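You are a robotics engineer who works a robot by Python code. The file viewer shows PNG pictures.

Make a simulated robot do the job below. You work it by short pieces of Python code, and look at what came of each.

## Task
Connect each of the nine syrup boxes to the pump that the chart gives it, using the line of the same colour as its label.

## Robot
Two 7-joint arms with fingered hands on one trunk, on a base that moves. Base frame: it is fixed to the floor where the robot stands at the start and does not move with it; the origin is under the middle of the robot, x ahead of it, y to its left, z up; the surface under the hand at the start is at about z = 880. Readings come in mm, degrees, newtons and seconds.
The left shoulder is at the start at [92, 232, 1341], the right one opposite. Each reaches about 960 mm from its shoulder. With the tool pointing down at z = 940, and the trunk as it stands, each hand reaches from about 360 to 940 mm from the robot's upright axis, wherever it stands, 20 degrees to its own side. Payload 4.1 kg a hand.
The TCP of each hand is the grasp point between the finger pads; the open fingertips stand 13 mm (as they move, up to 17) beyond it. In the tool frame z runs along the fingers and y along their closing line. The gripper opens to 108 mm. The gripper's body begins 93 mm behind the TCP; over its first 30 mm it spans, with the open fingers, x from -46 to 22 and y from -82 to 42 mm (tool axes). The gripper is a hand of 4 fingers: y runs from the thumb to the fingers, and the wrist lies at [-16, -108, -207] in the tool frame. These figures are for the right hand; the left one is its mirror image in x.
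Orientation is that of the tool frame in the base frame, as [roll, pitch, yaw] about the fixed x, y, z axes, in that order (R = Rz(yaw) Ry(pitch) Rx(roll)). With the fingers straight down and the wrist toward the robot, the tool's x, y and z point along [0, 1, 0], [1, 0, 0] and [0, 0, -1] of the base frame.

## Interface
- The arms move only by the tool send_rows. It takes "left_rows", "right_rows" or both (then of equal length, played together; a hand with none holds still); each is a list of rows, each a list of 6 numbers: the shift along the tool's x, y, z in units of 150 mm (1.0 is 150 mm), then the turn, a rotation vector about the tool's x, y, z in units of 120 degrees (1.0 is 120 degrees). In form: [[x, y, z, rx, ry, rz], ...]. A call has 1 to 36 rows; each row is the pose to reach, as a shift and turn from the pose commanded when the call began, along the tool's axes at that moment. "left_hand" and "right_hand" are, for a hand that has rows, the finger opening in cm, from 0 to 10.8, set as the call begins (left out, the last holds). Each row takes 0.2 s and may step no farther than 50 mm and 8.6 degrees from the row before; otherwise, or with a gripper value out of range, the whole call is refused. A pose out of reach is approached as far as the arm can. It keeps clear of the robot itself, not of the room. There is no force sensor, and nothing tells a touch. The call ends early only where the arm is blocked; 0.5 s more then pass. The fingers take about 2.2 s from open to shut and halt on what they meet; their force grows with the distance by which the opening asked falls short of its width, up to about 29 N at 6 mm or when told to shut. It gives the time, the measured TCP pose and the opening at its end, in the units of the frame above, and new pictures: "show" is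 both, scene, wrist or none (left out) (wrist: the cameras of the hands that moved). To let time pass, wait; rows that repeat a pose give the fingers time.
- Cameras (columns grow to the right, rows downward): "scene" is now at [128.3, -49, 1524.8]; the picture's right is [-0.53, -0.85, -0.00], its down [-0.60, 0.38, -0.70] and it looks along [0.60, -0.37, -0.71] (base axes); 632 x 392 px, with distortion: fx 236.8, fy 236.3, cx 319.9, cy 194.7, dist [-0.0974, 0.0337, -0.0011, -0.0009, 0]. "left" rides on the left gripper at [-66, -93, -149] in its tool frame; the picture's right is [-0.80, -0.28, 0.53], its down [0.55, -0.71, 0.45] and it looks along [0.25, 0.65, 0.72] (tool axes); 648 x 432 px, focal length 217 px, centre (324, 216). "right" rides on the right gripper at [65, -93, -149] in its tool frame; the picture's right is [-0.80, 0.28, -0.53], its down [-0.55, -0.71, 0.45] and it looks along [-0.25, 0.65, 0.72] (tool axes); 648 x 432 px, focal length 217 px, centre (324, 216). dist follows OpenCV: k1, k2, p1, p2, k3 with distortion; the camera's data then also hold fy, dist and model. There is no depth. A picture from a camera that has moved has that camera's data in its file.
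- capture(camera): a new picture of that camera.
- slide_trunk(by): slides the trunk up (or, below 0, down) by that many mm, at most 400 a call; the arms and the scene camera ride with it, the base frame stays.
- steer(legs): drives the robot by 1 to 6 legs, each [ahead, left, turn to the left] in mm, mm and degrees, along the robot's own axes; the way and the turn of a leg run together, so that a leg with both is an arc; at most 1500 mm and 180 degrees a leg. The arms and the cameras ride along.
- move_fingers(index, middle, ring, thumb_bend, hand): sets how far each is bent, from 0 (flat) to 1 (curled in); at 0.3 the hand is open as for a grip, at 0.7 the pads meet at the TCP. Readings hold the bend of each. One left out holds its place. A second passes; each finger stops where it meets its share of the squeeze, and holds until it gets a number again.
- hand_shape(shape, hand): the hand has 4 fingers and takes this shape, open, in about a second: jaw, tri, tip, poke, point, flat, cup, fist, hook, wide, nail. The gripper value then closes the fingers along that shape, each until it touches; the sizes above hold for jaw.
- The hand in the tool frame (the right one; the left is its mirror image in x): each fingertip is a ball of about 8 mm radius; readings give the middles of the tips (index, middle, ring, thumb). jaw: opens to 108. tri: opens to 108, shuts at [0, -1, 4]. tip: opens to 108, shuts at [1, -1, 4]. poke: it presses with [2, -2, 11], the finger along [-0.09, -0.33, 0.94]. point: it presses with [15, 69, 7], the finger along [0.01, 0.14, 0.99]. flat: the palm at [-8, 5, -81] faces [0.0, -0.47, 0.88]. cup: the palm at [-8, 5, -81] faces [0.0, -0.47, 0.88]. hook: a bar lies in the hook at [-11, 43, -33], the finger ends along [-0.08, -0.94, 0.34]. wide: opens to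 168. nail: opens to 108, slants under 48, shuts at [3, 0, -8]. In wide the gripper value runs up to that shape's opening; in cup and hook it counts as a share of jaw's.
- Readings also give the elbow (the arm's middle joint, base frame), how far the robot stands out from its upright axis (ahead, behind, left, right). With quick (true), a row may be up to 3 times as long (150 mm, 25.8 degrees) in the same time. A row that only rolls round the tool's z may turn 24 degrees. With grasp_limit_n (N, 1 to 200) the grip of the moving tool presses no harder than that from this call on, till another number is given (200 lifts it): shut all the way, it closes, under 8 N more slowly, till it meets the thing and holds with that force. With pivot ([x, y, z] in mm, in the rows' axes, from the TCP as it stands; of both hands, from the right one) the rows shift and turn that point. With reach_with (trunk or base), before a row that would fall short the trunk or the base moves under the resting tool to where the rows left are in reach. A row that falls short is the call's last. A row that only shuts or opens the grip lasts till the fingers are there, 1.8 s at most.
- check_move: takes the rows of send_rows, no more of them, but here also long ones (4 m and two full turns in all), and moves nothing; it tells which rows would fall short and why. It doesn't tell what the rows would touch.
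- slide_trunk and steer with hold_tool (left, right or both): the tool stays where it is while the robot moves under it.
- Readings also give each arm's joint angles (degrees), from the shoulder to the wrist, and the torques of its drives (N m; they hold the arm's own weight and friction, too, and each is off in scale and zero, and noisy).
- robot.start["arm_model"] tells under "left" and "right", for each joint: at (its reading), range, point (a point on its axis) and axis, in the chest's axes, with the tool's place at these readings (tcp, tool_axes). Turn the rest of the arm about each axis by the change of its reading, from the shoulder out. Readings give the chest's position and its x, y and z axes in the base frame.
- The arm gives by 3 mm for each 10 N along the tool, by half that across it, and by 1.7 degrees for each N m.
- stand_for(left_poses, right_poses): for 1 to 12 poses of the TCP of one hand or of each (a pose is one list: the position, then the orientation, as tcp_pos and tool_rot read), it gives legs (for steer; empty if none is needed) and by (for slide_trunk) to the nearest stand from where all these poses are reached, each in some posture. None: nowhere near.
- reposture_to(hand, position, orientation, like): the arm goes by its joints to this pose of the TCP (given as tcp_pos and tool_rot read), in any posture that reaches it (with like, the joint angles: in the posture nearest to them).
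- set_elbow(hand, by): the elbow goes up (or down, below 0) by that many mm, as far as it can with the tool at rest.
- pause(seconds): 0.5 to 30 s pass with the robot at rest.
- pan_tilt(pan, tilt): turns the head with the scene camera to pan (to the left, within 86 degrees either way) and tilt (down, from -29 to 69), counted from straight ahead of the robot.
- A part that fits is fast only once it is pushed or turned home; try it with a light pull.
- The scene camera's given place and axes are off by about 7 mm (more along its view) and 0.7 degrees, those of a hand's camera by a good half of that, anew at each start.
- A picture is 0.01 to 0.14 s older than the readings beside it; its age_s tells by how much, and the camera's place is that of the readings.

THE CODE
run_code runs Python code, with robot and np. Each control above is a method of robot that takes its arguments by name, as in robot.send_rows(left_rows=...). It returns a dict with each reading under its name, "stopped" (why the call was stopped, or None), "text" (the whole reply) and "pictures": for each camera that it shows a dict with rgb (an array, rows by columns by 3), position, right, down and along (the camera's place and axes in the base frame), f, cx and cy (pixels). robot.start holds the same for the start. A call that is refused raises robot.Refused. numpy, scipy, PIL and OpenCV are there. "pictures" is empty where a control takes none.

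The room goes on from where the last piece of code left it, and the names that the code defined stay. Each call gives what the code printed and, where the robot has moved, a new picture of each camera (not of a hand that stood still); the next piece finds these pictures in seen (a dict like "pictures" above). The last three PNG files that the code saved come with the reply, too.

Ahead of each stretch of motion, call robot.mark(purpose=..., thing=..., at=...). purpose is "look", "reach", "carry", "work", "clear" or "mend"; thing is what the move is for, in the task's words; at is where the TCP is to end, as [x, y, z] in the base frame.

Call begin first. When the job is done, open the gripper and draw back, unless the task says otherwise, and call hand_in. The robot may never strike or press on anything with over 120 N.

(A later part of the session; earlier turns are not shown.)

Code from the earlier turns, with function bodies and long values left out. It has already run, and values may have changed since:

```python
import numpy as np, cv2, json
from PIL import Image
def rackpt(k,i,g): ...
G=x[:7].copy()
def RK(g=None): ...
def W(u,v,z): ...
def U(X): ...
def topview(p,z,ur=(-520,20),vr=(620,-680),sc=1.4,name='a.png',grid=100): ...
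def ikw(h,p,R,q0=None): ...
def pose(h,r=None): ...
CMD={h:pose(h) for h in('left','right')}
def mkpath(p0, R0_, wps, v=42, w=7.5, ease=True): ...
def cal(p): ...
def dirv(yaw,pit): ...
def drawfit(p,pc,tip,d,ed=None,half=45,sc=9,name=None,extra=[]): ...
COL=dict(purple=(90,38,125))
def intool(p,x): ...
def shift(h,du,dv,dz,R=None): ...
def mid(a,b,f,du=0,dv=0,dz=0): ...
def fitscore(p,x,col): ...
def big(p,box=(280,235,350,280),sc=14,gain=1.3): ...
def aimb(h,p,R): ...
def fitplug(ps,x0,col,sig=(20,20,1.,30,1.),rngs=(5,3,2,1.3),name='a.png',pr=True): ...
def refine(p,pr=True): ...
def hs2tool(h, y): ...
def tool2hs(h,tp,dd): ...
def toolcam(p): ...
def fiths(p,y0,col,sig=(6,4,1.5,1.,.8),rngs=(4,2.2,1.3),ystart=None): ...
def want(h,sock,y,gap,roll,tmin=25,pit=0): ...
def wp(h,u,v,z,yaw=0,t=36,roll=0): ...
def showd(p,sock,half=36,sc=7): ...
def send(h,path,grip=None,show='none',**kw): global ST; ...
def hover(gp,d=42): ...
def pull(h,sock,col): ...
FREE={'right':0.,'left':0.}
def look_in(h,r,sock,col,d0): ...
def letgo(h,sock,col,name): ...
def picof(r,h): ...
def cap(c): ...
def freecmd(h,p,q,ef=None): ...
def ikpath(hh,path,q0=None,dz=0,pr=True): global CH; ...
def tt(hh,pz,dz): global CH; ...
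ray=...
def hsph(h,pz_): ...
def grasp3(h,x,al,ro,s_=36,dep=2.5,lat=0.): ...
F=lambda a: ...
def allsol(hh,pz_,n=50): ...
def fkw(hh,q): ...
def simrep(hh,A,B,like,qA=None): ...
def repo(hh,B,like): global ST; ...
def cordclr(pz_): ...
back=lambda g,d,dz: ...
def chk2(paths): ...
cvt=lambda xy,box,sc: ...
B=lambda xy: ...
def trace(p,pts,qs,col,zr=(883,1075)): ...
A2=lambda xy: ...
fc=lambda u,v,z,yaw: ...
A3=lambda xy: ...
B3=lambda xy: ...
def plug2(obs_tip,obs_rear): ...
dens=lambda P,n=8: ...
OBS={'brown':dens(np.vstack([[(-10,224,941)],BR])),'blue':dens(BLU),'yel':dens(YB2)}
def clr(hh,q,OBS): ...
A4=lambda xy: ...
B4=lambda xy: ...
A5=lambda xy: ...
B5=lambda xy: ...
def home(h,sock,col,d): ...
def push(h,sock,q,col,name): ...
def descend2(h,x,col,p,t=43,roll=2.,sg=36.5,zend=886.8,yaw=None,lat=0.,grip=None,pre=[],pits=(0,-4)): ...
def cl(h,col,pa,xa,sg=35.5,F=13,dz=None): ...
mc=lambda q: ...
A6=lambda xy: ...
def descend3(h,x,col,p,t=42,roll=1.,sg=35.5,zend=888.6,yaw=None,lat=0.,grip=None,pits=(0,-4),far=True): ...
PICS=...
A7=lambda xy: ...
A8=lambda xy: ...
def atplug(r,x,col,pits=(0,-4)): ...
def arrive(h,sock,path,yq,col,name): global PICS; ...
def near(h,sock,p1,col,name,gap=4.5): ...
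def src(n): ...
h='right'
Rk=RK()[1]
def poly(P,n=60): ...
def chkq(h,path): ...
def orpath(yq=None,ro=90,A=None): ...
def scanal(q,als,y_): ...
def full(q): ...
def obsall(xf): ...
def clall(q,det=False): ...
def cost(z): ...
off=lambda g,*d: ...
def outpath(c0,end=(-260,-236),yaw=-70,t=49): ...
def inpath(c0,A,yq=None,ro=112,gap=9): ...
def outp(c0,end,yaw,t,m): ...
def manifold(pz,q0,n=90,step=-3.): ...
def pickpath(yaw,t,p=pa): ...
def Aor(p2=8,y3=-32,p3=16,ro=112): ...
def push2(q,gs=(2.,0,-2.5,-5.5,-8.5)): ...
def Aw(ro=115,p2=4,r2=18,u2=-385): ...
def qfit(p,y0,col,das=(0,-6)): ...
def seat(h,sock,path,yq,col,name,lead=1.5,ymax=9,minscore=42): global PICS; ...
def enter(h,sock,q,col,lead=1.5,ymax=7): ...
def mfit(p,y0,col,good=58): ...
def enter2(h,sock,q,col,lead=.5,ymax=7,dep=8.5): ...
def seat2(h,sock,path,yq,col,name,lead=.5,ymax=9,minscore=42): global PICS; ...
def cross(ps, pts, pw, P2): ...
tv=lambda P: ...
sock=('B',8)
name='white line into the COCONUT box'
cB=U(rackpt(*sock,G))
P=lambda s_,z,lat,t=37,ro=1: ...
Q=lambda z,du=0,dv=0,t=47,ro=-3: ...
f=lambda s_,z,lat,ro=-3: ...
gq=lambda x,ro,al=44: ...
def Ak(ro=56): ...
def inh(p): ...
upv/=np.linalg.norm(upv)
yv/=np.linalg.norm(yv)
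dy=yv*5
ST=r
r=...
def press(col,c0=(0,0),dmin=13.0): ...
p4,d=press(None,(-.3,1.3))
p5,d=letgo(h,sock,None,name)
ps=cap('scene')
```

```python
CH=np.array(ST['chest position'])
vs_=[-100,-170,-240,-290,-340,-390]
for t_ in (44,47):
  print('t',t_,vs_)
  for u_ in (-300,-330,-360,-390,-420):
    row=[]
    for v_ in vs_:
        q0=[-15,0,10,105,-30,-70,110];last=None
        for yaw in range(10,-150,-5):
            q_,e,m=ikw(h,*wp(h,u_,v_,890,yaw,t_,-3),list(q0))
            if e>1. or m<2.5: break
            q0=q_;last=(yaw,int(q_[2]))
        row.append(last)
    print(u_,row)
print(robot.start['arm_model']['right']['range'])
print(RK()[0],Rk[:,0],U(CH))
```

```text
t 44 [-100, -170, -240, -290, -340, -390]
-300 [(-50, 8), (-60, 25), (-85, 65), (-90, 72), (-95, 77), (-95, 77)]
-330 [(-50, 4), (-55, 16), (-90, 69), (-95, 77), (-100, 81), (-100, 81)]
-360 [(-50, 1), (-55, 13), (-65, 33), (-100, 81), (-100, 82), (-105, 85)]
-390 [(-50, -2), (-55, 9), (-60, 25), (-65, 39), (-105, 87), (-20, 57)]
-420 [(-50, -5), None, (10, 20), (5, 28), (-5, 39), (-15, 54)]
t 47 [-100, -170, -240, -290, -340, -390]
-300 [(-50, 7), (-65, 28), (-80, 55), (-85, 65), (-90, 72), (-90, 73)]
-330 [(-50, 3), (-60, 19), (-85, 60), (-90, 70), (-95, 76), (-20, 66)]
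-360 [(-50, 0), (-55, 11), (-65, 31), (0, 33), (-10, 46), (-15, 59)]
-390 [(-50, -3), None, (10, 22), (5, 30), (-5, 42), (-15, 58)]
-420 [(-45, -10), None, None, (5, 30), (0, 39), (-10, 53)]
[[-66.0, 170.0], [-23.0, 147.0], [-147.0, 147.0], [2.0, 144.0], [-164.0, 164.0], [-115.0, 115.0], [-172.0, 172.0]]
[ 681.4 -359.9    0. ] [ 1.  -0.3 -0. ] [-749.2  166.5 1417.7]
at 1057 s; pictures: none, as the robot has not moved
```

```python
OBS['white']=poly([(-10,-112,941),(-45,-112,941),(-100,-125,930),(-160,-172,905),(-215,-235,893),(-240,-265,890),(-247,-295,892),(-228,-322,910),(-180,-328,965),(-130,-332,1020),(-90,-335,1052),(-45,-336,1060),(-10,-336,1061)],120)
OBS['green7']=poly([(-10,-224,941),(-71,-218,933),(-144,-182,905),(-221,-138,888),(-282,-80,886)],50)
OBS['orange']=poly([(-45,112,941),(-165,50,895),(-275,-15,885),(-298,-52,885),(-280,-105,885),(-236,-178,885),(-232,-260,885),(-229,-350,892),(-227,-400,890)],90)
sub={k:OBS[k] for k in ['green','green7','purple','purple9','redP','orange','blue','redB','pink','white']}
s0=wp(h,-212,-192,889.8,-12,22,6);print(clr(h,s0,sub),tt(h,s0,0))
way=[wp(h,-105,-365,1128,0,42,46),wp(h,-225,-285,1095,-4,34,28),wp(h,-238,-203,985,-10,25,11),hover(s0,28)]
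path=mkpath(*CMD[h],way,v=46,w=8.2);print(len(path),[mc(q_) for q_ in path]);print(chkq(h,path+[s0]))
sw=mkpath(*s0,[wp(h,-300,-180,889.8,-18,24,6),wp(h,-380,-165,889.8,-25,25,6),wp(h,-438,-152,889.8,-30,26,6)],v=26,w=5);print(len(sw),chkq(h,path+[s0]+sw))
```

```text
{'green': (89, 4), 'green7': (8, 1), 'purple': (7, 6), 'purple9': (92, 6), 'redP': (166, 3), 'orange': (6, 5), 'blue': (212, 17), 'redB': (276, 17), 'pink': (106, 7), 'white': (4, 6), 'table': (-2, 5), 'rack': (166, 18)} [  0  -8  21 101 -41 -82 103] e0 m15
12 [28, 45, 67, 76, 90, 103, 106, 107, 93, 56, 31, 18]
(True, 'every row is in reach')
11 (True, 'every row is in reach')
at 1057 s; pictures: scene
```

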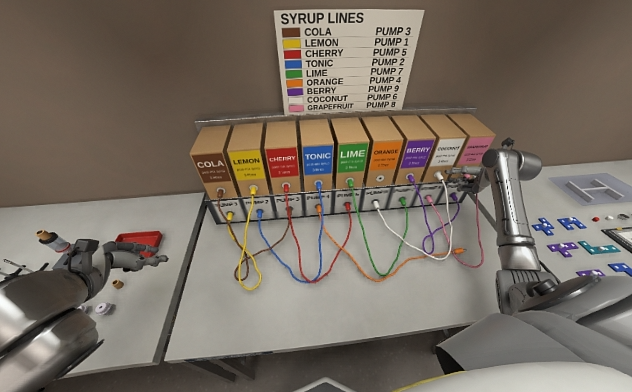

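```python
robot.mark(purpose='reach',thing='orange line',at=list(map(float,s0[0])))
r=send(h,path,grip=0,show='wrist',grasp_limit_n=8);pw=picof(r,h);refine(pw,False);print(r['right_fingertips'])
im=topview(cal(pw),885,ur=(-400,-100),vr=(-50,-450),sc=3,name=None)
for X in [(-212,-192)]: cv2.circle(im,(int((-50-X[1])*3),int((-100-X[0])*3)),24,(255,0,0),1)
Image.fromarray(im).save('a.png')
```

```text
r 12 rows err [ 1.5 -0.5  1.6] open 0.2 q [  -9   26  -12  112  -13 -104  136]
[[1.7, 4.6, 4.6], [-9.7, -4.6, -59.9], [-27.2, -5.9, -69.0], [1.2, -7.3, 3.8]]
at 1061 s; pictures: scene, right, a.png
```

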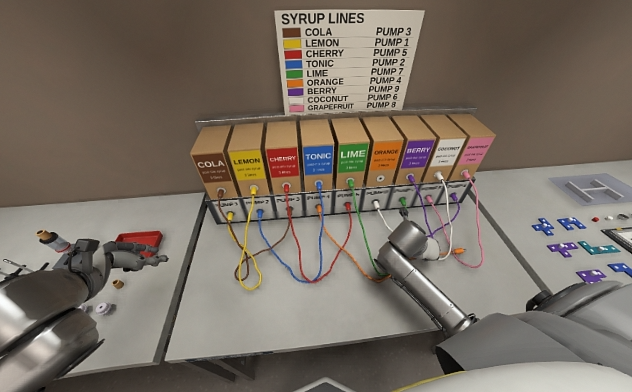

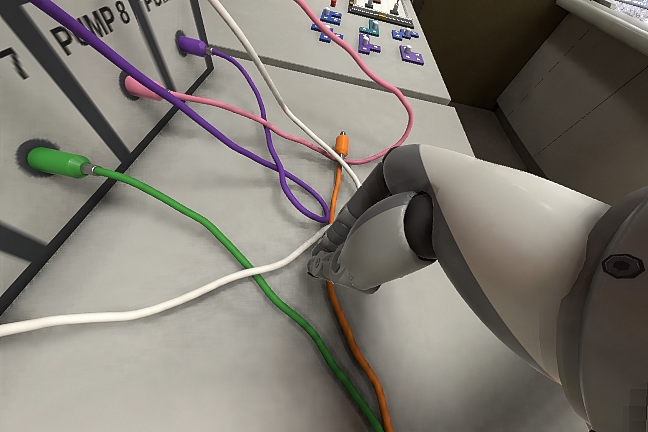

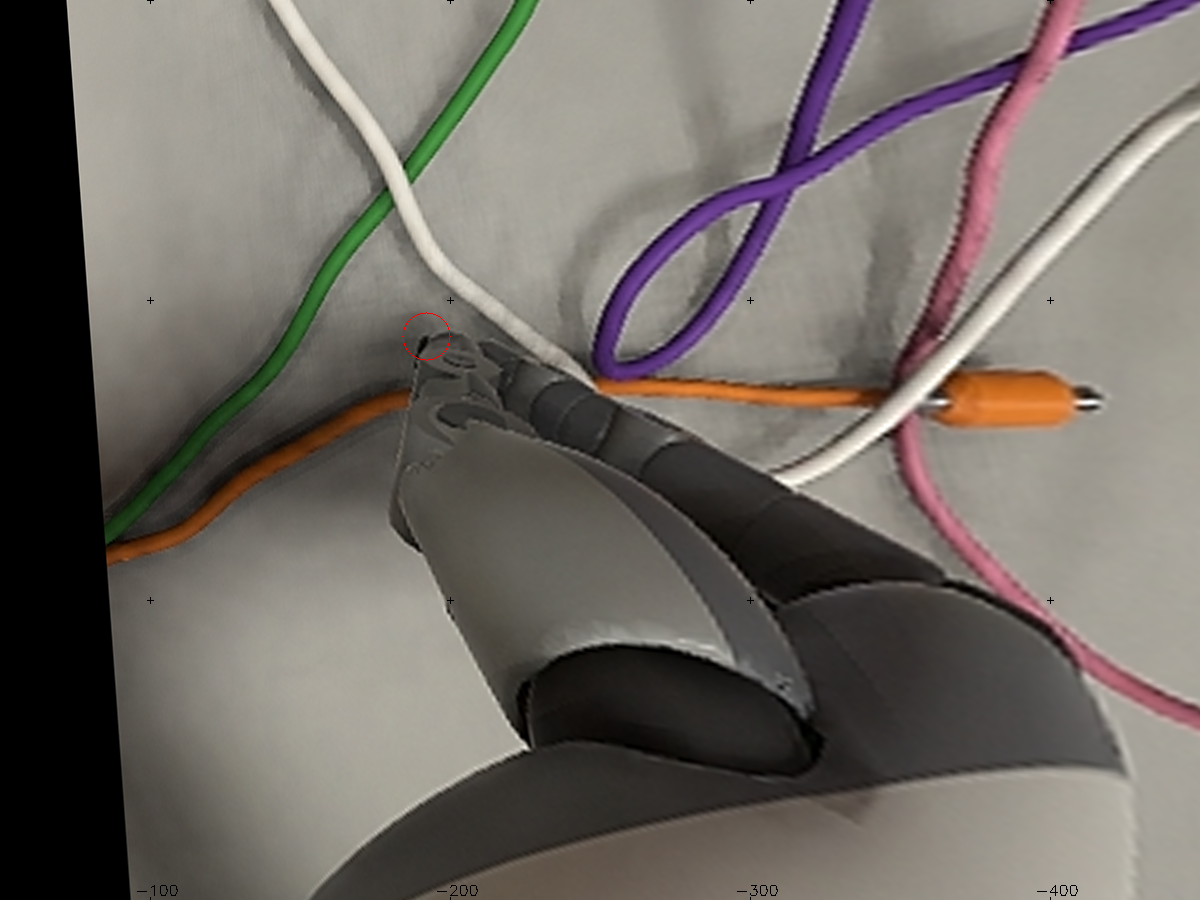

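```python
Z=889.2;s0=wp(h,-213.5,-184,Z,-12,22,5)
dn=[mid(CMD[h],s0,.45,2,2,0),mid(CMD[h],s0,.85,1,0,0),s0]
sw=mkpath(*s0,[wp(h,-300,-176,Z,-18,24,5),wp(h,-380,-164,Z,-25,25,5),wp(h,-436,-152,Z,-30,26,5)],v=22,w=5);print(chkq(h,dn+sw))
robot.mark(purpose='work',thing='orange line: draw its plug out onto the open table',at=list(map(float,sw[-1][0])))
r=send(h,dn+sw,show='both');pw=picof(r,h);ps=r['pictures']['scene'];ps['cam']='scene'
topview(cal(pw),887,ur=(-520,-100),vr=(50,-500),sc=2,name='a.png');topview(cal(ps),886,ur=(-470,20),vr=(200,-580),sc=1.5,name='b.png')
```

```text
(True, 'every row is in reach')
r 16 rows err [-0.1 -1.6  0.6] open 0.2 q [ -34    6  -18  121  -39 -102  151]
at 1066 s; pictures: scene, right, a.png, b.png
```

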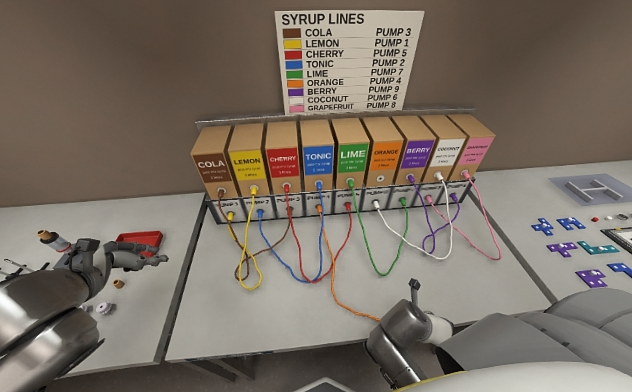

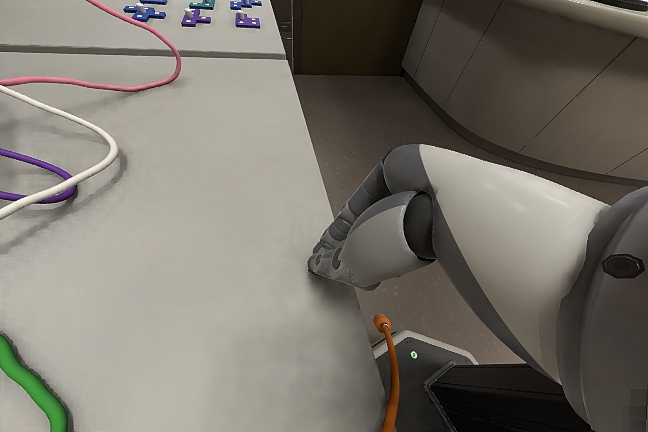

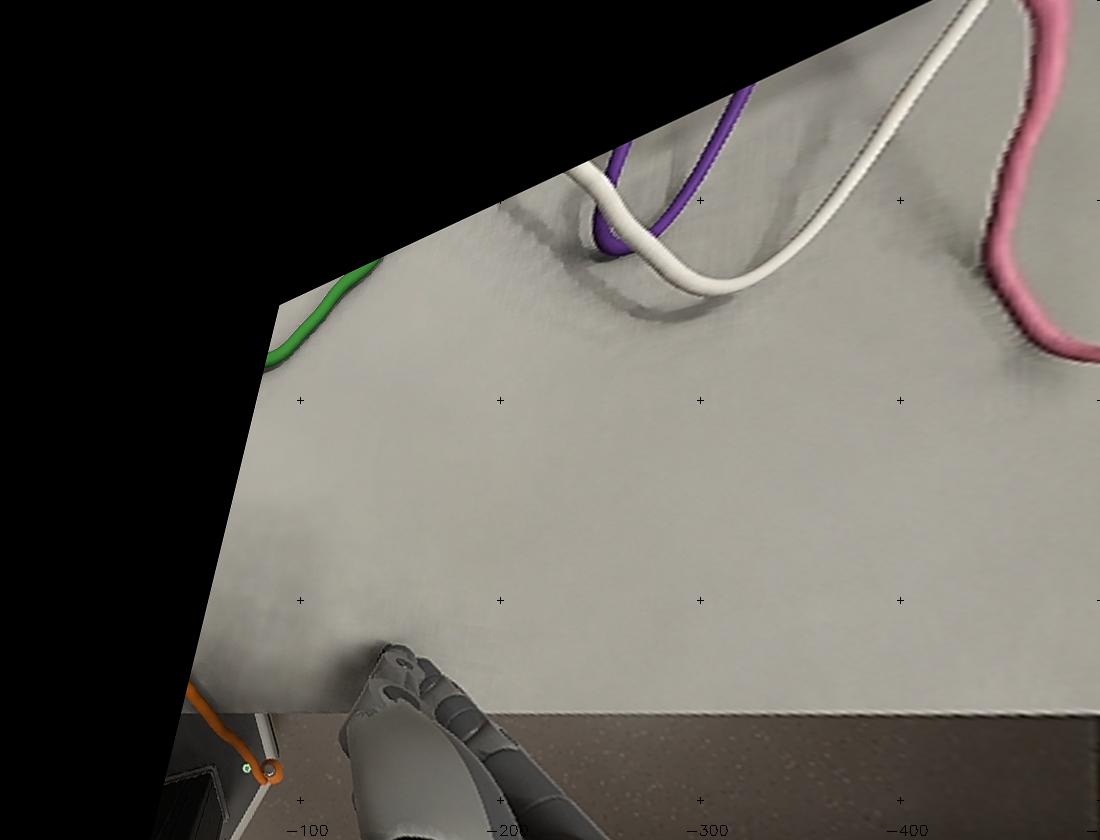

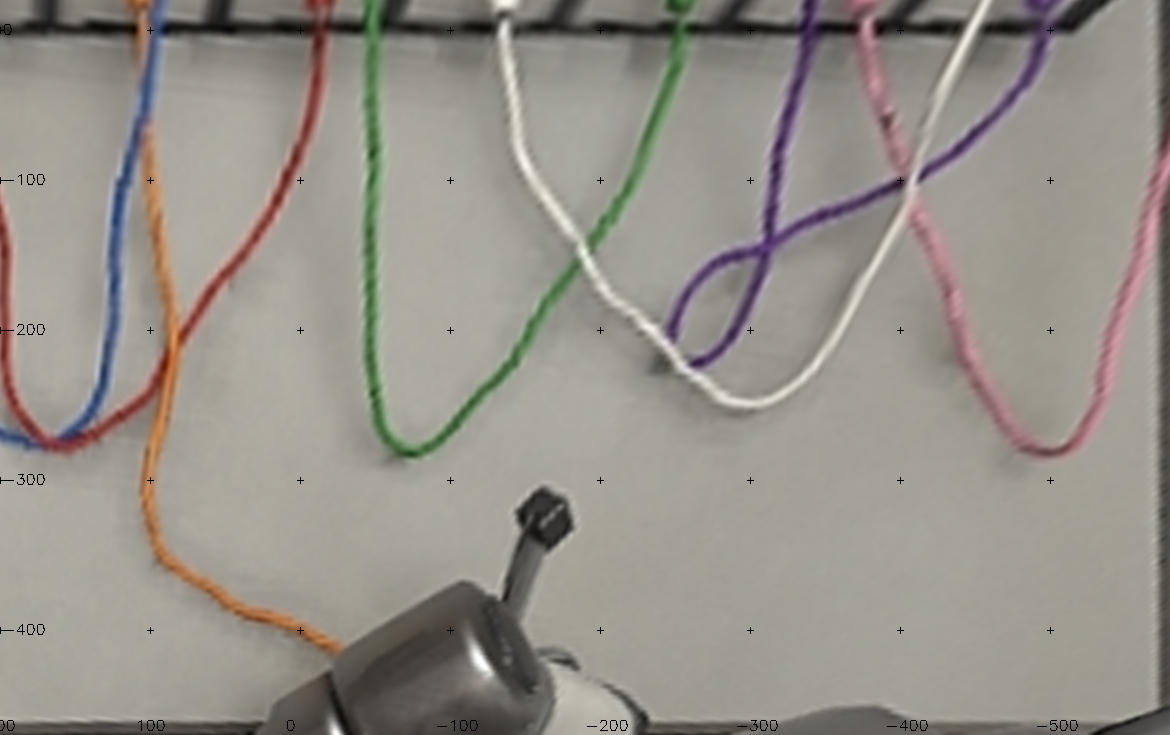

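```python
pw=cap('right');pl=cap('left');ps=cap('scene')
Image.fromarray(big(pw,(330,280,450,432),7,1.6)).save('a.png')
Image.fromarray(cv2.resize(pl['rgb'],None,fx=1.6,fy=1.6,interpolation=cv2.INTER_CUBIC)).save('b.png')
Image.fromarray(big(ps,(300,150,530,392),4,1.1)).save('c.png')
o,d_=ray(cal(pw),381,321);print(U(o),[U(o+d_*k).round() for k in (200,250,300,350)])
```

```text
[-404.5  -82.3 1057.8] [array([-475.,  -99.,  871.]), array([-493., -104.,  825.]), array([-510., -108.,  778.]), array([-528., -112.,  732.])]
at 1069 s; pictures: a.png, b.png, c.png
```

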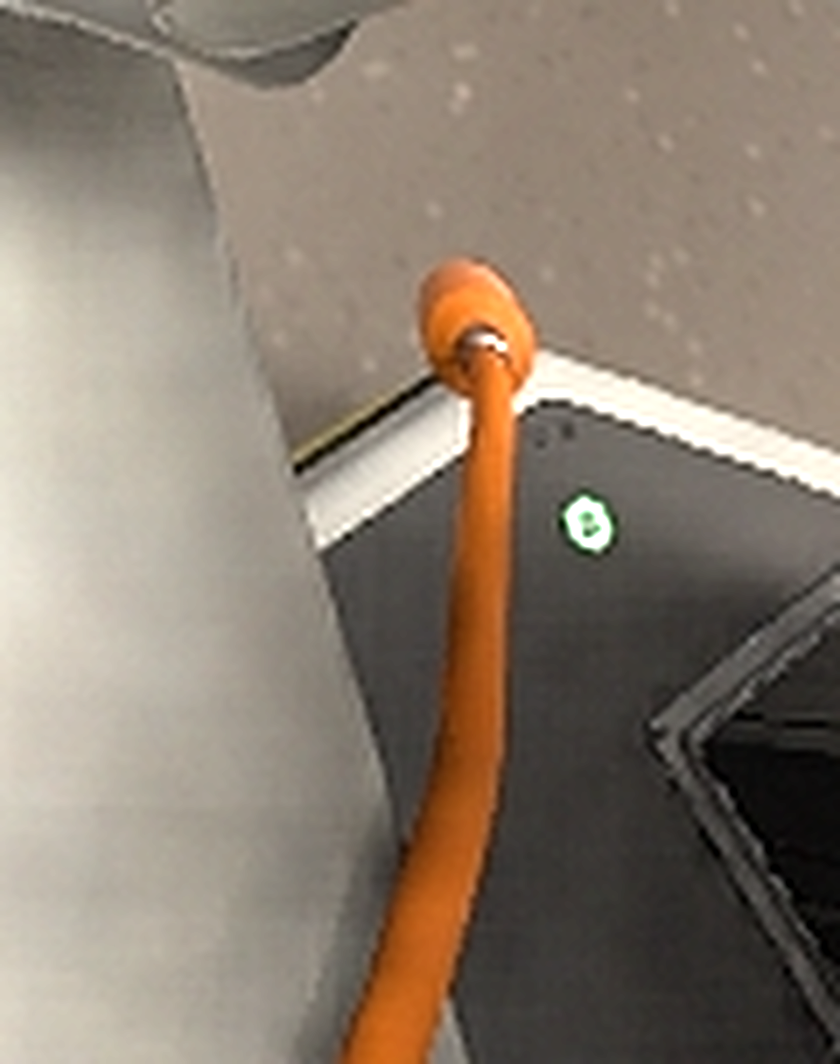

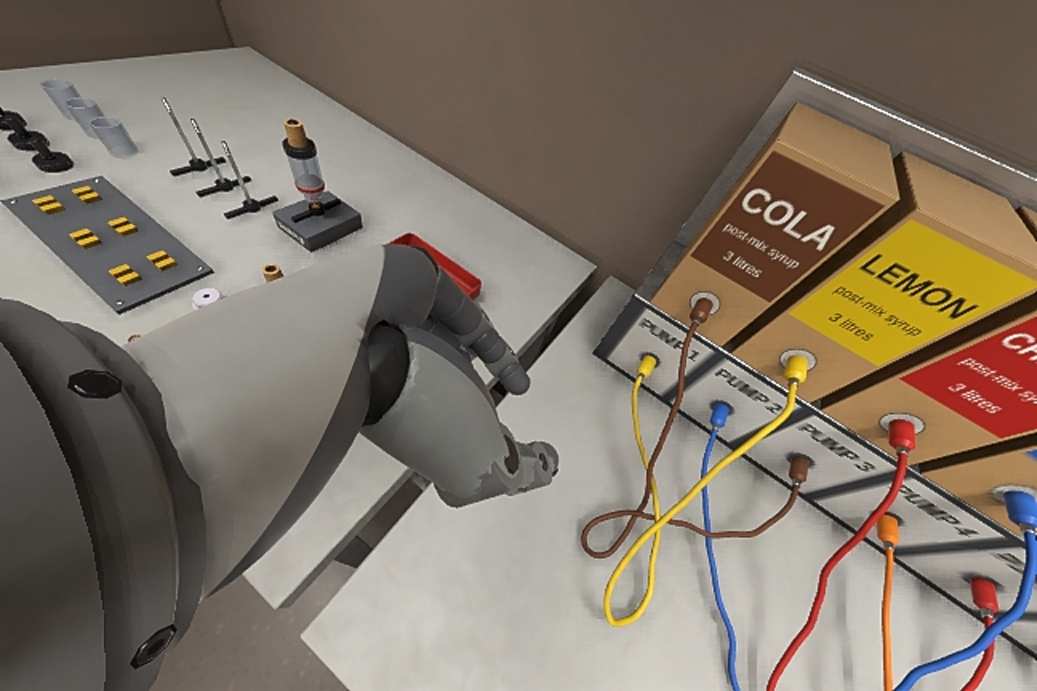

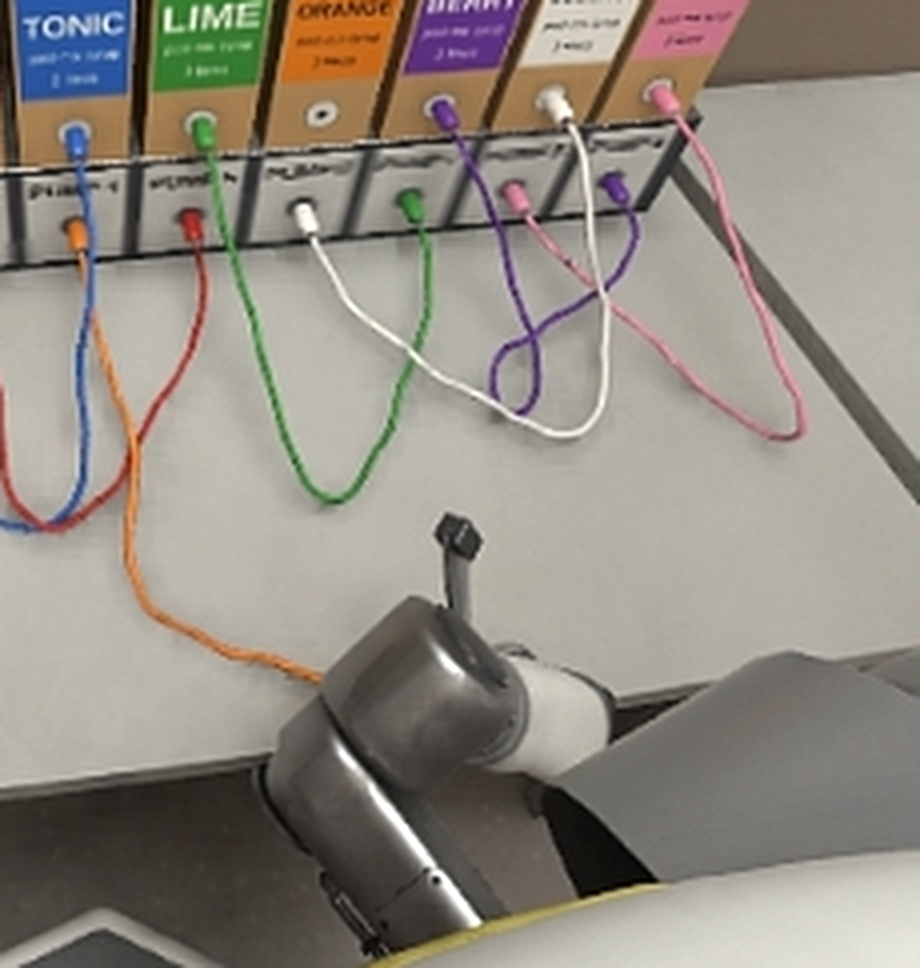

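```python
name='orange line into the ORANGE box';col=COL['orange'];sock=('B',6);cB=U(rackpt(*sock,G))
best=[]
for k in (300,315,330,345):
  for pit,yw in ((-65,-120),(-75,-120),(-60,-100),(-65,-140)):
    o,d_=ray(cal(pw),*cvt((465,290),(330,280),7));X=U(o+d_*(k-12))+(dirv(yw,pit)@Rk)*14
    try:
        xx=fitplug([pw],np.r_[X,yw,pit],col,sig=(30,30,30,40,20),name=None,pr=False);best.append((fitscore(pw,xx,col),xx))
    except Exception as ex: pass
best.sort(key=lambda a:-a[0])
for s_,xx in best[:6]: print(round(s_),xx.round(1),(xx[:3]-(dirv(*xx[3:])@Rk)*31).round())
xo=best[0][1];Image.fromarray(drawfit(pw,cal(pw),W(*xo[:3]),dirv(*xo[3:]),half=30,sc=12)).save('a.png')
def airpose(x,phi,al=47,s_=31,lat=2.,dep=1.):
    d=dirv(*x[3:5]);up=dirv(phi,0);up=up-d*(up@d);up/=np.linalg.norm(up);a=np.radians(al)
    z=d*np.sin(a)-up*np.cos(a);xx=d*np.cos(a)+up*np.sin(a);R=np.stack([xx,np.cross(z,xx),z],1)
    tp,dd=hs2tool(h,[al,0,s_,lat,dep]);return W(*x[:3])-R@tp,R
for phi in (90,120,150,180,-150,-120,-90,-60,-30):
    q_=airpose(xo,phi);res=[]
    for q0 in ([-30,40,-20,110,30,-45,-30],[-30,10,-15,110,-30,-60,120],[-20,30,0,90,60,30,-90],[-40,30,0,100,-60,40,60],[-30,20,0,100,0,-20,0]):
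        qq,e,m=ikw(h,*q_,q0)
        if e<1.5: res.append((np.round(qq).astype(int).tolist(),round(m)))
    print(phi,'wrist',U(q_[0]+q_[1]@np.array([-16,-108,-207])).round(),res[:3])
```

```text
43 [-539.9 -104.8  750.2 -149.6  -62.9] [-528.  -98.  778.]
43 [-541.2 -105.3  747.4 -148.2  -62.5] [-529.  -98.  775.]
42 [-540.7 -105.2  748.5 -148.6  -62.6] [-529.  -98.  776.]
42 [-539.9 -104.9  750.3 -149.3  -62.8] [-528.  -98.  778.]
42 [-540.3 -105.   749.4 -149.1  -62.8] [-528.  -98.  777.]
41 [-542.  -105.7  745.5 -147.   -62.3] [-530.  -98.  773.]
90 wrist [-576.   68.  942.] [([-33, 10, -38, 93, -57, -85, 32], 30), ([-32, 11, -39, 94, -56, -86, 33], 29), ([-33, 10, -37, 93, -57, -84, 32], 31)]
120 wrist [-613.    5.  975.] [([-33, 29, -50, 105, -47, -73, 27], 33), ([-29, 33, -56, 105, -44, -77, 32], 37), ([-39, 22, -41, 104, -50, -65, 20], 27)]
150 wrist [-618.  -72.  997.] [([-32, 46, -56, 111, -40, -52, 22], 33), ([-22, 53, -71, 111, -40, -58, 35], 33), ([-47, 26, -33, 111, -33, -40, -11], 19)]
180 wrist [-583. -153. 1002.] [([-34, 55, -51, 113, -19, -23, -8], 31), ([-15, 66, -75, 108, -47, -26, 36], 36), ([-41, 47, -39, 117, 2, -27, -37], 25)]
-150 wrist [-509. -213.  985.] [([-5, 73, -80, 116, 44, -4, -65], 28), ([47, -2, 145, 97, -49, -99, 128], 2), ([-4, 73, -83, 114, 35, -2, -57], 30)]
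-120 wrist [-420. -224.  948.] [([-15, 59, -40, 104, 101, -63, -139], 33), ([44, -5, 133, 81, -68, -102, 124], 13), ([2, 66, -76, 84, -47, 49, 6], 60)]
-90 wrist [-350. -187.  908.] [([0, 54, -50, 91, 105, -86, -158], 14), ([38, -10, 118, 67, -79, -106, 118], 9), ([13, 57, -82, 69, -55, 75, -6], 40)]
-60 wrist [-312. -124.  875.] [([32, -14, 103, 56, -85, -109, 110], 6), ([24, 48, -93, 58, -62, 90, -22], 25), ([24, 48, -92, 58, -63, 91, -22], 24)]
-30 wrist [-308.  -47.  853.] [([24, -19, 82, 51, -88, -110, 97], 4), ([44, -17, 119, 75, 62, 90, -101], 6), ([31, 38, -102, 51, -71, 99, -38], 16)]
at 1069 s; pictures: a.png
```

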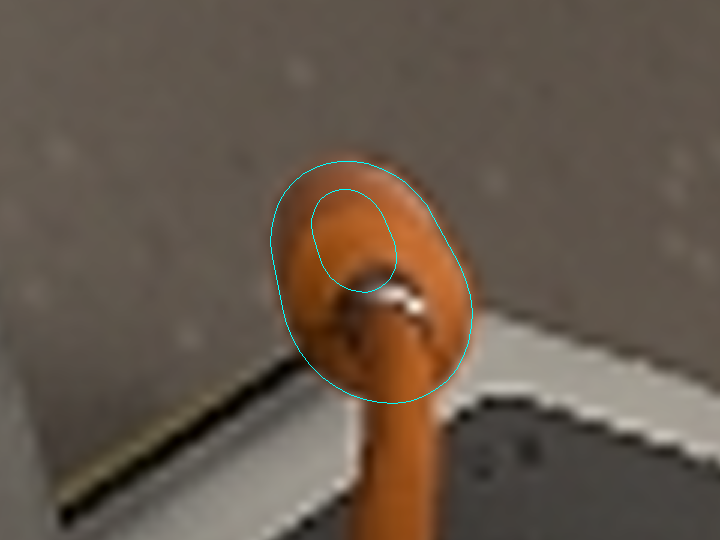

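```python
pw=cap('right');xo=fitplug([pw],xo,col,sig=(30,30,30,40,20),name='a.png');print(robot.capture(camera='left')['text'])
PHI=168
gp=airpose(xo,PHI,48,32,-6,1.);upw=gp[1]@np.array([np.sin(np.radians(48)),0,-np.cos(np.radians(48))]);hv=(gp[0]+upw*32-gp[1][:,2]*22,gp[1]);print(U(gp[0]),U(hv[0]),upw@Rk,gp[1].T@Rk)
way=[wp(h,-432,-160,925,-24,26,5),wp(h,-430,-185,950,15,20,8),wp(h,-455,-195,950,65,10,10),wp(h,-510,-165,915,115,-3,12),hv]
path=mkpath(*CMD[h],way,v=44,w=8.3);print(len(path),chkq(h,path+[gp]));o1=ikpath(h,path+[gp]);print([o[2] for o in o1[::4]])
def edgeclr(q_):
    S=hsph(h,q_);return min((round(np.hypot(max(-457-c[0],0),max(c[2]-881,0))-r_),j) for j,(c,r_) in enumerate(S))
OL=poly([(-350,90,885),(-385,40,885),(-410,-20,885),(-457,-55,885),(-495,-78,850),(-518,-92,800),(-540,-105,750)],60)
print([edgeclr(q_)[0] for q_ in path+[gp]]);print([clr(h,q_,{'o':OL})['o'][0] for q_ in path+[gp]])
```

```text
plug [-540.3 -105.5  748.6 -147.4  -62.4] med 0.05 n 41
taken
[-527.   -90.7  778.1] [-562.6  -72.2  807.1] [-0.9  0.3  0.3] [[-0.9  0.1 -0.4]
 [ 0.2  0.9 -0.3]
 [ 0.3 -0.4 -0.9]]
28 (True, 'every row is in reach')
max err 0 bad rows [] min margin 4 last [-17, 60, -75, 111, -39, -42, 32]
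[[-34, -14, -3, 122, -50, -86, 129], [-41, -3, -1, 136, -31, -79, 101], [-48, 13, 1, 139, -9, -70, 78], [-53, 28, 3, 140, 11, -61, 55], [-57, 63, -19, 135, -10, -40, 70], [-21, 84, -72, 130, -40, -45, 87], [-19, 69, -77, 123, -41, -49, 49], [-17, 60, -75, 111, -39, -42, 32]]
[15, 37, 46, 52, 56, 58, 58, 58, 58, 58, 58, 57, 57, 56, 52, 47, 41, 37, 35, 36, 39, 44, 49, 46, 49, 60, 69, 73, 38]
[66, 85, 96, 104, 111, 116, 119, 121, 122, 124, 127, 130, 133, 135, 134, 128, 116, 103, 89, 74, 60, 46, 33, 25, 22, 29, 38, 38, 4]
at 1069 s; pictures: scene, a.png
```

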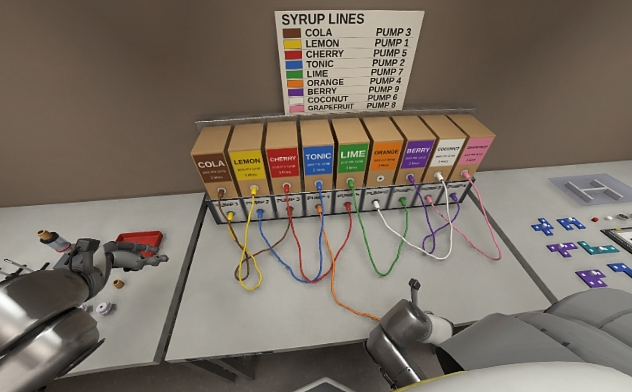

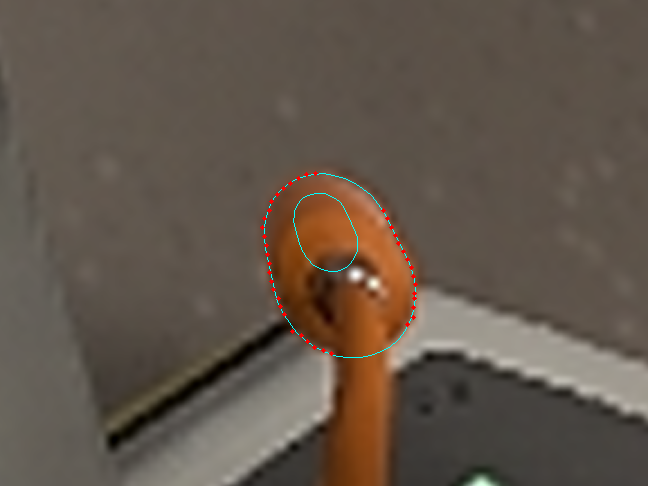

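```python
OBS['pink']=poly([(-10,-336,941),(-93,-355,932),(-190,-410,900),(-262,-460,887),(-280,-495,895),(-240,-500,930),(-170,-470,1000),(-107,-450,1045),(-45,-448,1060),(-10,-448,1061)],100)
sub={k:OBS[k] for k in ['green','green7','purple','purple9','redP','blue','redB','pink','white']}
gq=lambda x,ro,al=46:grasp3(h,np.array(x,float),al,ro,32,0.,3.)
def carry(c0,ro=56,yq=None):
    W_=[off(c0,2,-4,45),wp(h,-515,-112,905,138,4,14),wp(h,-440,-100,978,92,24,10),wp(h,-330,-108,1050,48,39,20),gq([-150,-114,1084,12,2],ro-12),gq([-45,-112,1065,0,1],ro)]
    pre=gq([*(cB-[10,0,0]),0,0],ro) if yq is None else aimb(h,*want(h,sock,yq,10,ro))
    return mkpath(*c0,W_+[pre],v=46,w=8.4)
for ro in (48,56,64):
    p2=carry(gp,ro);o2=ikpath(h,p2,o1[-1][2]);print(ro,len(p2),[mc(q_) for q_ in p2[-12:]],min(edgeclr(q_)[0] for q_ in p2),clr(h,gq([*(cB+[14,0,0]),0,0],ro),sub));print([o[2] for o in o2[::4]])
p2=carry(gp,56);print(chkq(h,path[3::4]+[gp]+p2))
```

```text
max err 58 bad rows [15, 16, 17, 18, 19, 20, 21, 22] min margin 2 last [21, -1, 33, 110, -3, -93, 109]
48 29 [136, 143, 143, 143, 143, 139, 132, 115, 86, 64, 48, 33] 29 {'green': (87, 0), 'green7': (123, 7), 'purple': (43, 8), 'purple9': (183, 14), 'redP': (153, 5), 'blue': (195, 1), 'redB': (306, 1), 'pink': (202, 7), 'white': (95, 5), 'table': (158, 5), 'rack': (9, 5)}
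[[-17, 62, -75, 115, -38, -44, 31], [-13, 78, -76, 130, -28, -41, 54], [-20, 88, -65, 132, -32, -27, 95], [-46, 80, -29, 135, -19, -25, 106], [-50, 51, -4, 142, 16, -46, 88], [-32, 27, 8, 142, 21, -77, 98], [-4, 9, 16, 136, 7, -96, 112], [21, -1, 33, 110, -3, -93, 109]]
max err 59 bad rows [16, 17, 18, 19, 20, 21, 22, 23] min margin 2 last [18, 4, 31, 111, 9, -94, 117]
56 30 [143, 143, 143, 142, 142, 140, 133, 112, 82, 62, 48, 33] 29 {'green': (90, 0), 'green7': (117, 7), 'purple': (40, 8), 'purple9': (180, 14), 'redP': (150, 5), 'blue': (199, 1), 'redB': (310, 1), 'pink': (196, 8), 'white': (94, 5), 'table': (156, 5), 'rack': (9, 5)}
[[-17, 62, -75, 114, -38, -44, 31], [-13, 78, -76, 130, -28, -41, 54], [-20, 88, -66, 132, -32, -28, 93], [-45, 81, -31, 134, -21, -25, 107], [-50, 54, -6, 142, 15, -44, 89], [-34, 29, 8, 142, 23, -74, 97], [-13, 19, 15, 140, 22, -91, 119], [15, 4, 29, 114, 10, -95, 119]]
max err 58 bad rows [15, 16, 17, 18, 19, 20, 21, 22] min margin 2 last [14, 9, 28, 111, 21, -93, 126]
64 30 [143, 143, 142, 142, 141, 139, 133, 111, 82, 59, 46, 33] 29 {'green': (93, 0), 'green7': (113, 7), 'purple': (34, 9), 'purple9': (177, 14), 'redP': (147, 5), 'blue': (204, 0), 'redB': (315, 0), 'pink': (191, 8), 'white': (92, 5), 'table': (153, 6), 'rack': (9, 5)}
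[[-17, 62, -75, 115, -38, -44, 31], [-13, 78, -76, 130, -28, -41, 54], [-20, 88, -65, 132, -32, -27, 95], [-46, 80, -29, 135, -19, -25, 106], [-49, 51, -4, 142, 17, -47, 88], [-33, 29, 9, 142, 26, -75, 99], [-15, 23, 16, 139, 32, -88, 124], [11, 10, 27, 114, 22, -93, 127]]
(True, 'every row is in reach')
at 1069 s; pictures: scene
```

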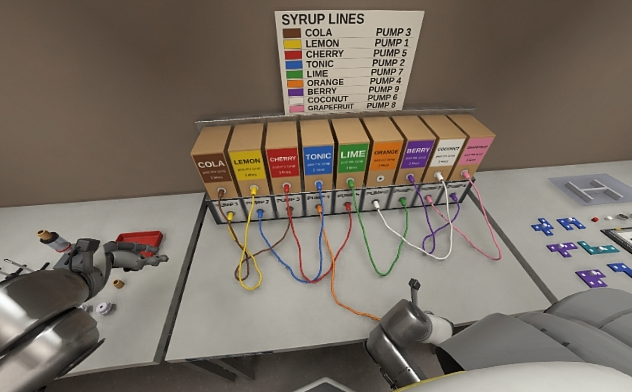

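```python
def carry(c0,ro=56,yq=None):
    W_=[off(c0,2,-4,45),wp(h,-510,-112,900,140,2,12),wp(h,-420,-110,945,98,16,6),wp(h,-305,-118,985,54,29,12),wp(h,-205,-118,1040,22,40,30),gq([-90,-113,1066,5,1],ro-6),gq([-40,-112,1063,0,0],ro)]
    pre=gq([*(cB-[10,0,0]),0,0],ro) if yq is None else aimb(h,*want(h,sock,yq,10,ro))
    return mkpath(*c0,W_+[pre],v=46,w=8.4)
p2=carry(gp,56);o2=ikpath(h,p2,o1[-1][2]);print(len(p2),[mc(q_) for q_ in p2[-16:]],[edgeclr(q_)[0] for q_ in p2[:20]]);print([o[2][3] for o in o2]);print(chkq(h,path[3::4]+[gp]+p2))
print([round(U(q_[0]+q_[1]@hs2tool(h,[46,0,32,3,0])[0])[2]) for q_ in p2])
```

```text
max err 0 bad rows [] min margin 7 last [18, 4, 31, 111, 9, -94, 117]
30 [68, 74, 80, 87, 92, 97, 100, 102, 103, 103, 100, 90, 78, 61, 48, 33] [37, 34, 29, 33, 41, 36, 33, 29, 28, 34, 41, 48, 56, 62, 68, 74, 80, 87, 95, 104]
[114, 121, 125, 128, 130, 130, 130, 130, 129, 129, 129, 130, 131, 133, 134, 136, 137, 137, 137, 137, 136, 136, 135, 133, 132, 130, 127, 120, 114, 111]
(True, 'every row is in reach')
[763, 796, 818, 836, 851, 865, 877, 888, 897, 906, 914, 923, 931, 939, 947, 954, 962, 970, 979, 991, 1004, 1017, 1029, 1039, 1051, 1060, 1066, 1064, 1062, 1061]
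at 1069 s; pictures: scene
```

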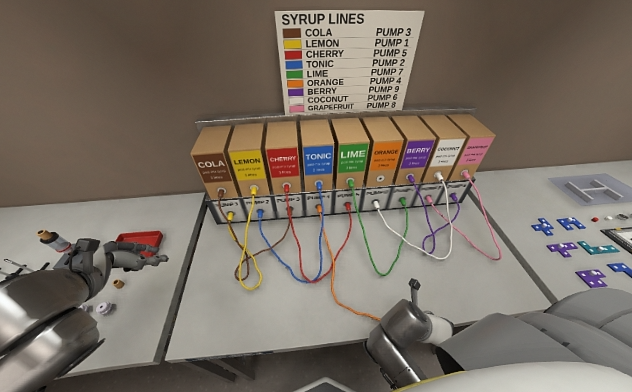

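```python
robot.mark(purpose='mend',thing='orange line, free plug hanging over the table edge',at=list(map(float,gp[0])))
r=send(h,path,grip=1.4,grasp_limit_n=200);print(r['right_bend'],r['right_fingertips'])
if not r['stopped'] and 11.5<r['right_fingertips'][0][1]<17.5:
    r=robot.move_fingers(ring=.56,thumb_bend=.52,hand=h);ST=r;print(r['right_bend'],r['right_fingertips'])
ph=cap(h);x1=fitplug([pw,ph],xo,col,sig=(30,30,30,40,20),rngs=(10,6,4,2,1.3),name='a.png')
```

```text
r 28 rows err [-0.2 -0.3 -0.8] open 13.5 q [-26  57 -70 116 -41 -45  24]
[0.64, 0.93, 0.95, 0.65] [[1.4, 14.2, 4.4], [-9.2, -4.6, -50.7], [-26.7, -7.9, -59.8], [-0.5, -14.9, 2.9]]
[0.64, 0.93, 0.79, 0.53] [[1.4, 14.2, 4.4], [-9.2, -4.6, -50.7], [-29.1, 3.1, -30.8], [-2.6, -32.1, 2.7]]
plug [-544.4 -107.   742.3 -148.1  -60.3] med 0.15 n 115
at 1076 s; pictures: scene, right, a.png
```

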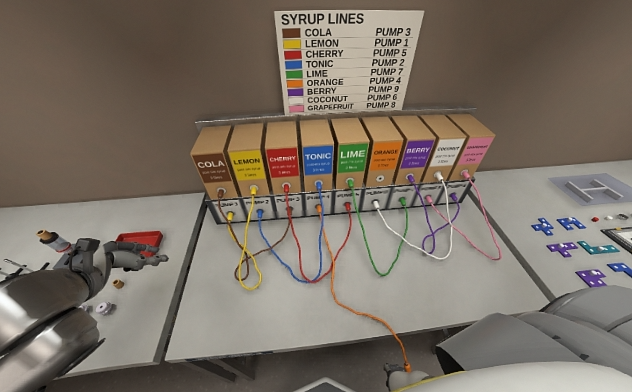

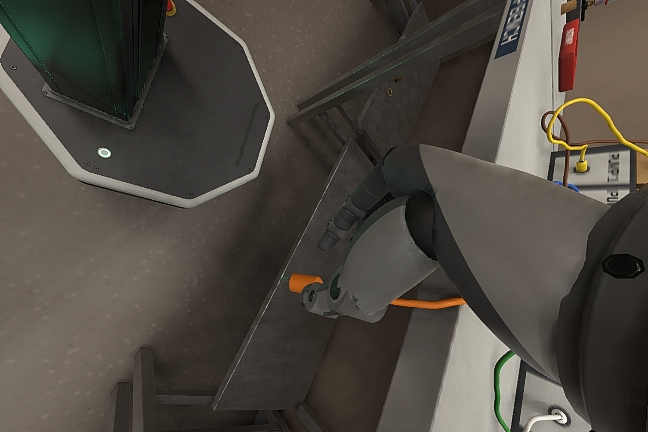

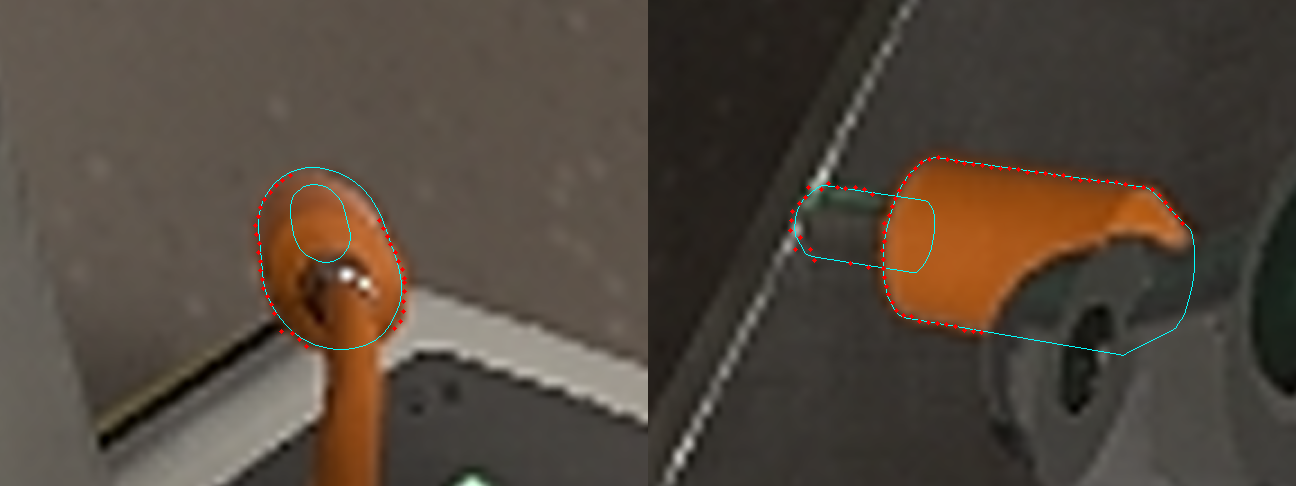

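```python
r=robot.pause(seconds=.5);ST=r;print(r['right_bend'],r['right_fingertips'])
ph=cap(h);x1=fitplug([pw,ph],x1,col,sig=(30,30,30,40,20),rngs=(3,2,1.3),name=None);xs_=fitplug([ph],x1,col,sig=(30,30,30,40,20),rngs=(2,1.3),name=None);print('by size',xs_)
AP=lambda dep,lat,x_=None:freecmd(h,ph,airpose(x1 if x_ is None else x_,PHI,49,31,lat,dep),ef=[0,0,0])
robot.mark(purpose='reach',thing='orange line, free plug',at=list(map(float,AP(1,-3)[0])))
if r['right_bend'][2]<.66:
    r=send(h,[mid(CMD[h],AP(-22,-8),.5),AP(-22,-8),AP(-10,-8),AP(-2,-7.5),AP(1,-7)],show='wrist');print(r['right_bend'],r['right_fingertips'])
    pa=picof(r,h);xa=fitplug([pw,ph,pa],x1,col,sig=(30,30,30,40,20),rngs=(4,2,1.3),name='a.png');print('3 views',tool2hs(h,*intool(pa,xa)))
    qq=dict(pa);fiths(qq,tool2hs(h,*intool(pa,xa)),col,[8,8,5,5,5],rngs=(2,1.3,1.3));print('by size',qq['y'],qq['sd'],qq['score']);Image.fromarray(drawfit(pa,toolcam(pa),*hs2tool(h,qq['y']),half=50,sc=8)).save('b.png')
```

```text
[0.64, 0.93, 0.75, 0.53] [[1.4, 14.2, 4.4], [-9.2, -4.6, -50.7], [-27.5, 9.4, -22.5], [-2.6, -32.1, 2.7]]
plug [-544.  -106.9  742.1 -147.6  -61. ] med 0.14 n 116
plug [-544.6 -107.   742.3 -149.   -59.7] med 0.1 n 80
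by size [-544.6 -107.   742.3 -149.   -59.7]
at 1077 s; pictures: scene
```

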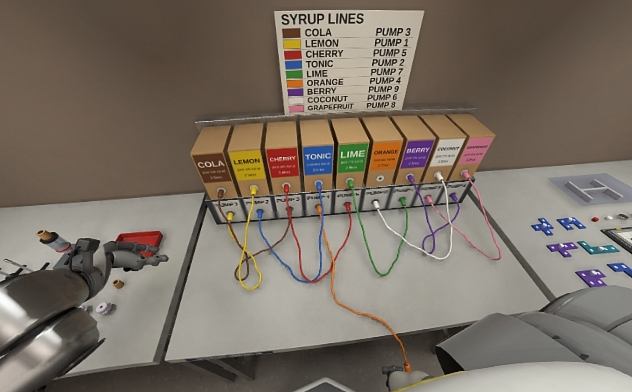

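```python
for k in range(3):
    r=robot.pause(seconds=.9);ST=r;print(r['right_bend'],r['right_fingertips'][2],r['time_s'])
    if r['right_fingertips'][2][1]>21: break
if r['right_fingertips'][2][1]>21:
    r=send(h,[mid(CMD[h],AP(-22,-8),.5),AP(-22,-8),AP(-10,-8),AP(-2,-7.5),AP(1,-7)],show='wrist');print(r['right_bend'],r['right_fingertips'])
    pa=picof(r,h);xa=fitplug([pw,ph,pa],x1,col,sig=(30,30,30,40,20),rngs=(4,2,1.3),name='a.png');print('3 views',tool2hs(h,*intool(pa,xa)))
    qq=dict(pa);fiths(qq,tool2hs(h,*intool(pa,xa)),col,[8,8,5,5,5],rngs=(2,1.3,1.3));print('by size',qq['y'],qq['sd'],qq['score']);Image.fromarray(drawfit(pa,toolcam(pa),*hs2tool(h,qq['y']),half=50,sc=8)).save('b.png')
```

```text
[0.64, 0.93, 0.7, 0.53] [-28.9, 15.5, -9.0] 1077.5
[0.64, 0.93, 0.56, 0.55] [-27.5, 26.6, -0.2] 1078.4
r 5 rows err [ 1.  -1.8 -1.1] open 31.9 q [-22  57 -68 110 -34 -40  24]
[0.64, 0.93, 0.56, 0.55] [[1.4, 14.2, 4.4], [-9.2, -4.6, -50.7], [-27.5, 26.6, -0.2], [-2.6, -32.1, 2.7]]
plug [-543.6 -106.6  741.9 -146.9  -62. ] med 0.17 n 247
3 views [49.9  0.4 30.7 -7.6  3.7]
by size [49.8  0.7 30.4 -7.8  4.2] [0.7 0.4 0.4 0.4 0.6] 108.83840818107723
at 1080 s; pictures: scene, right, a.png, b.png
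```

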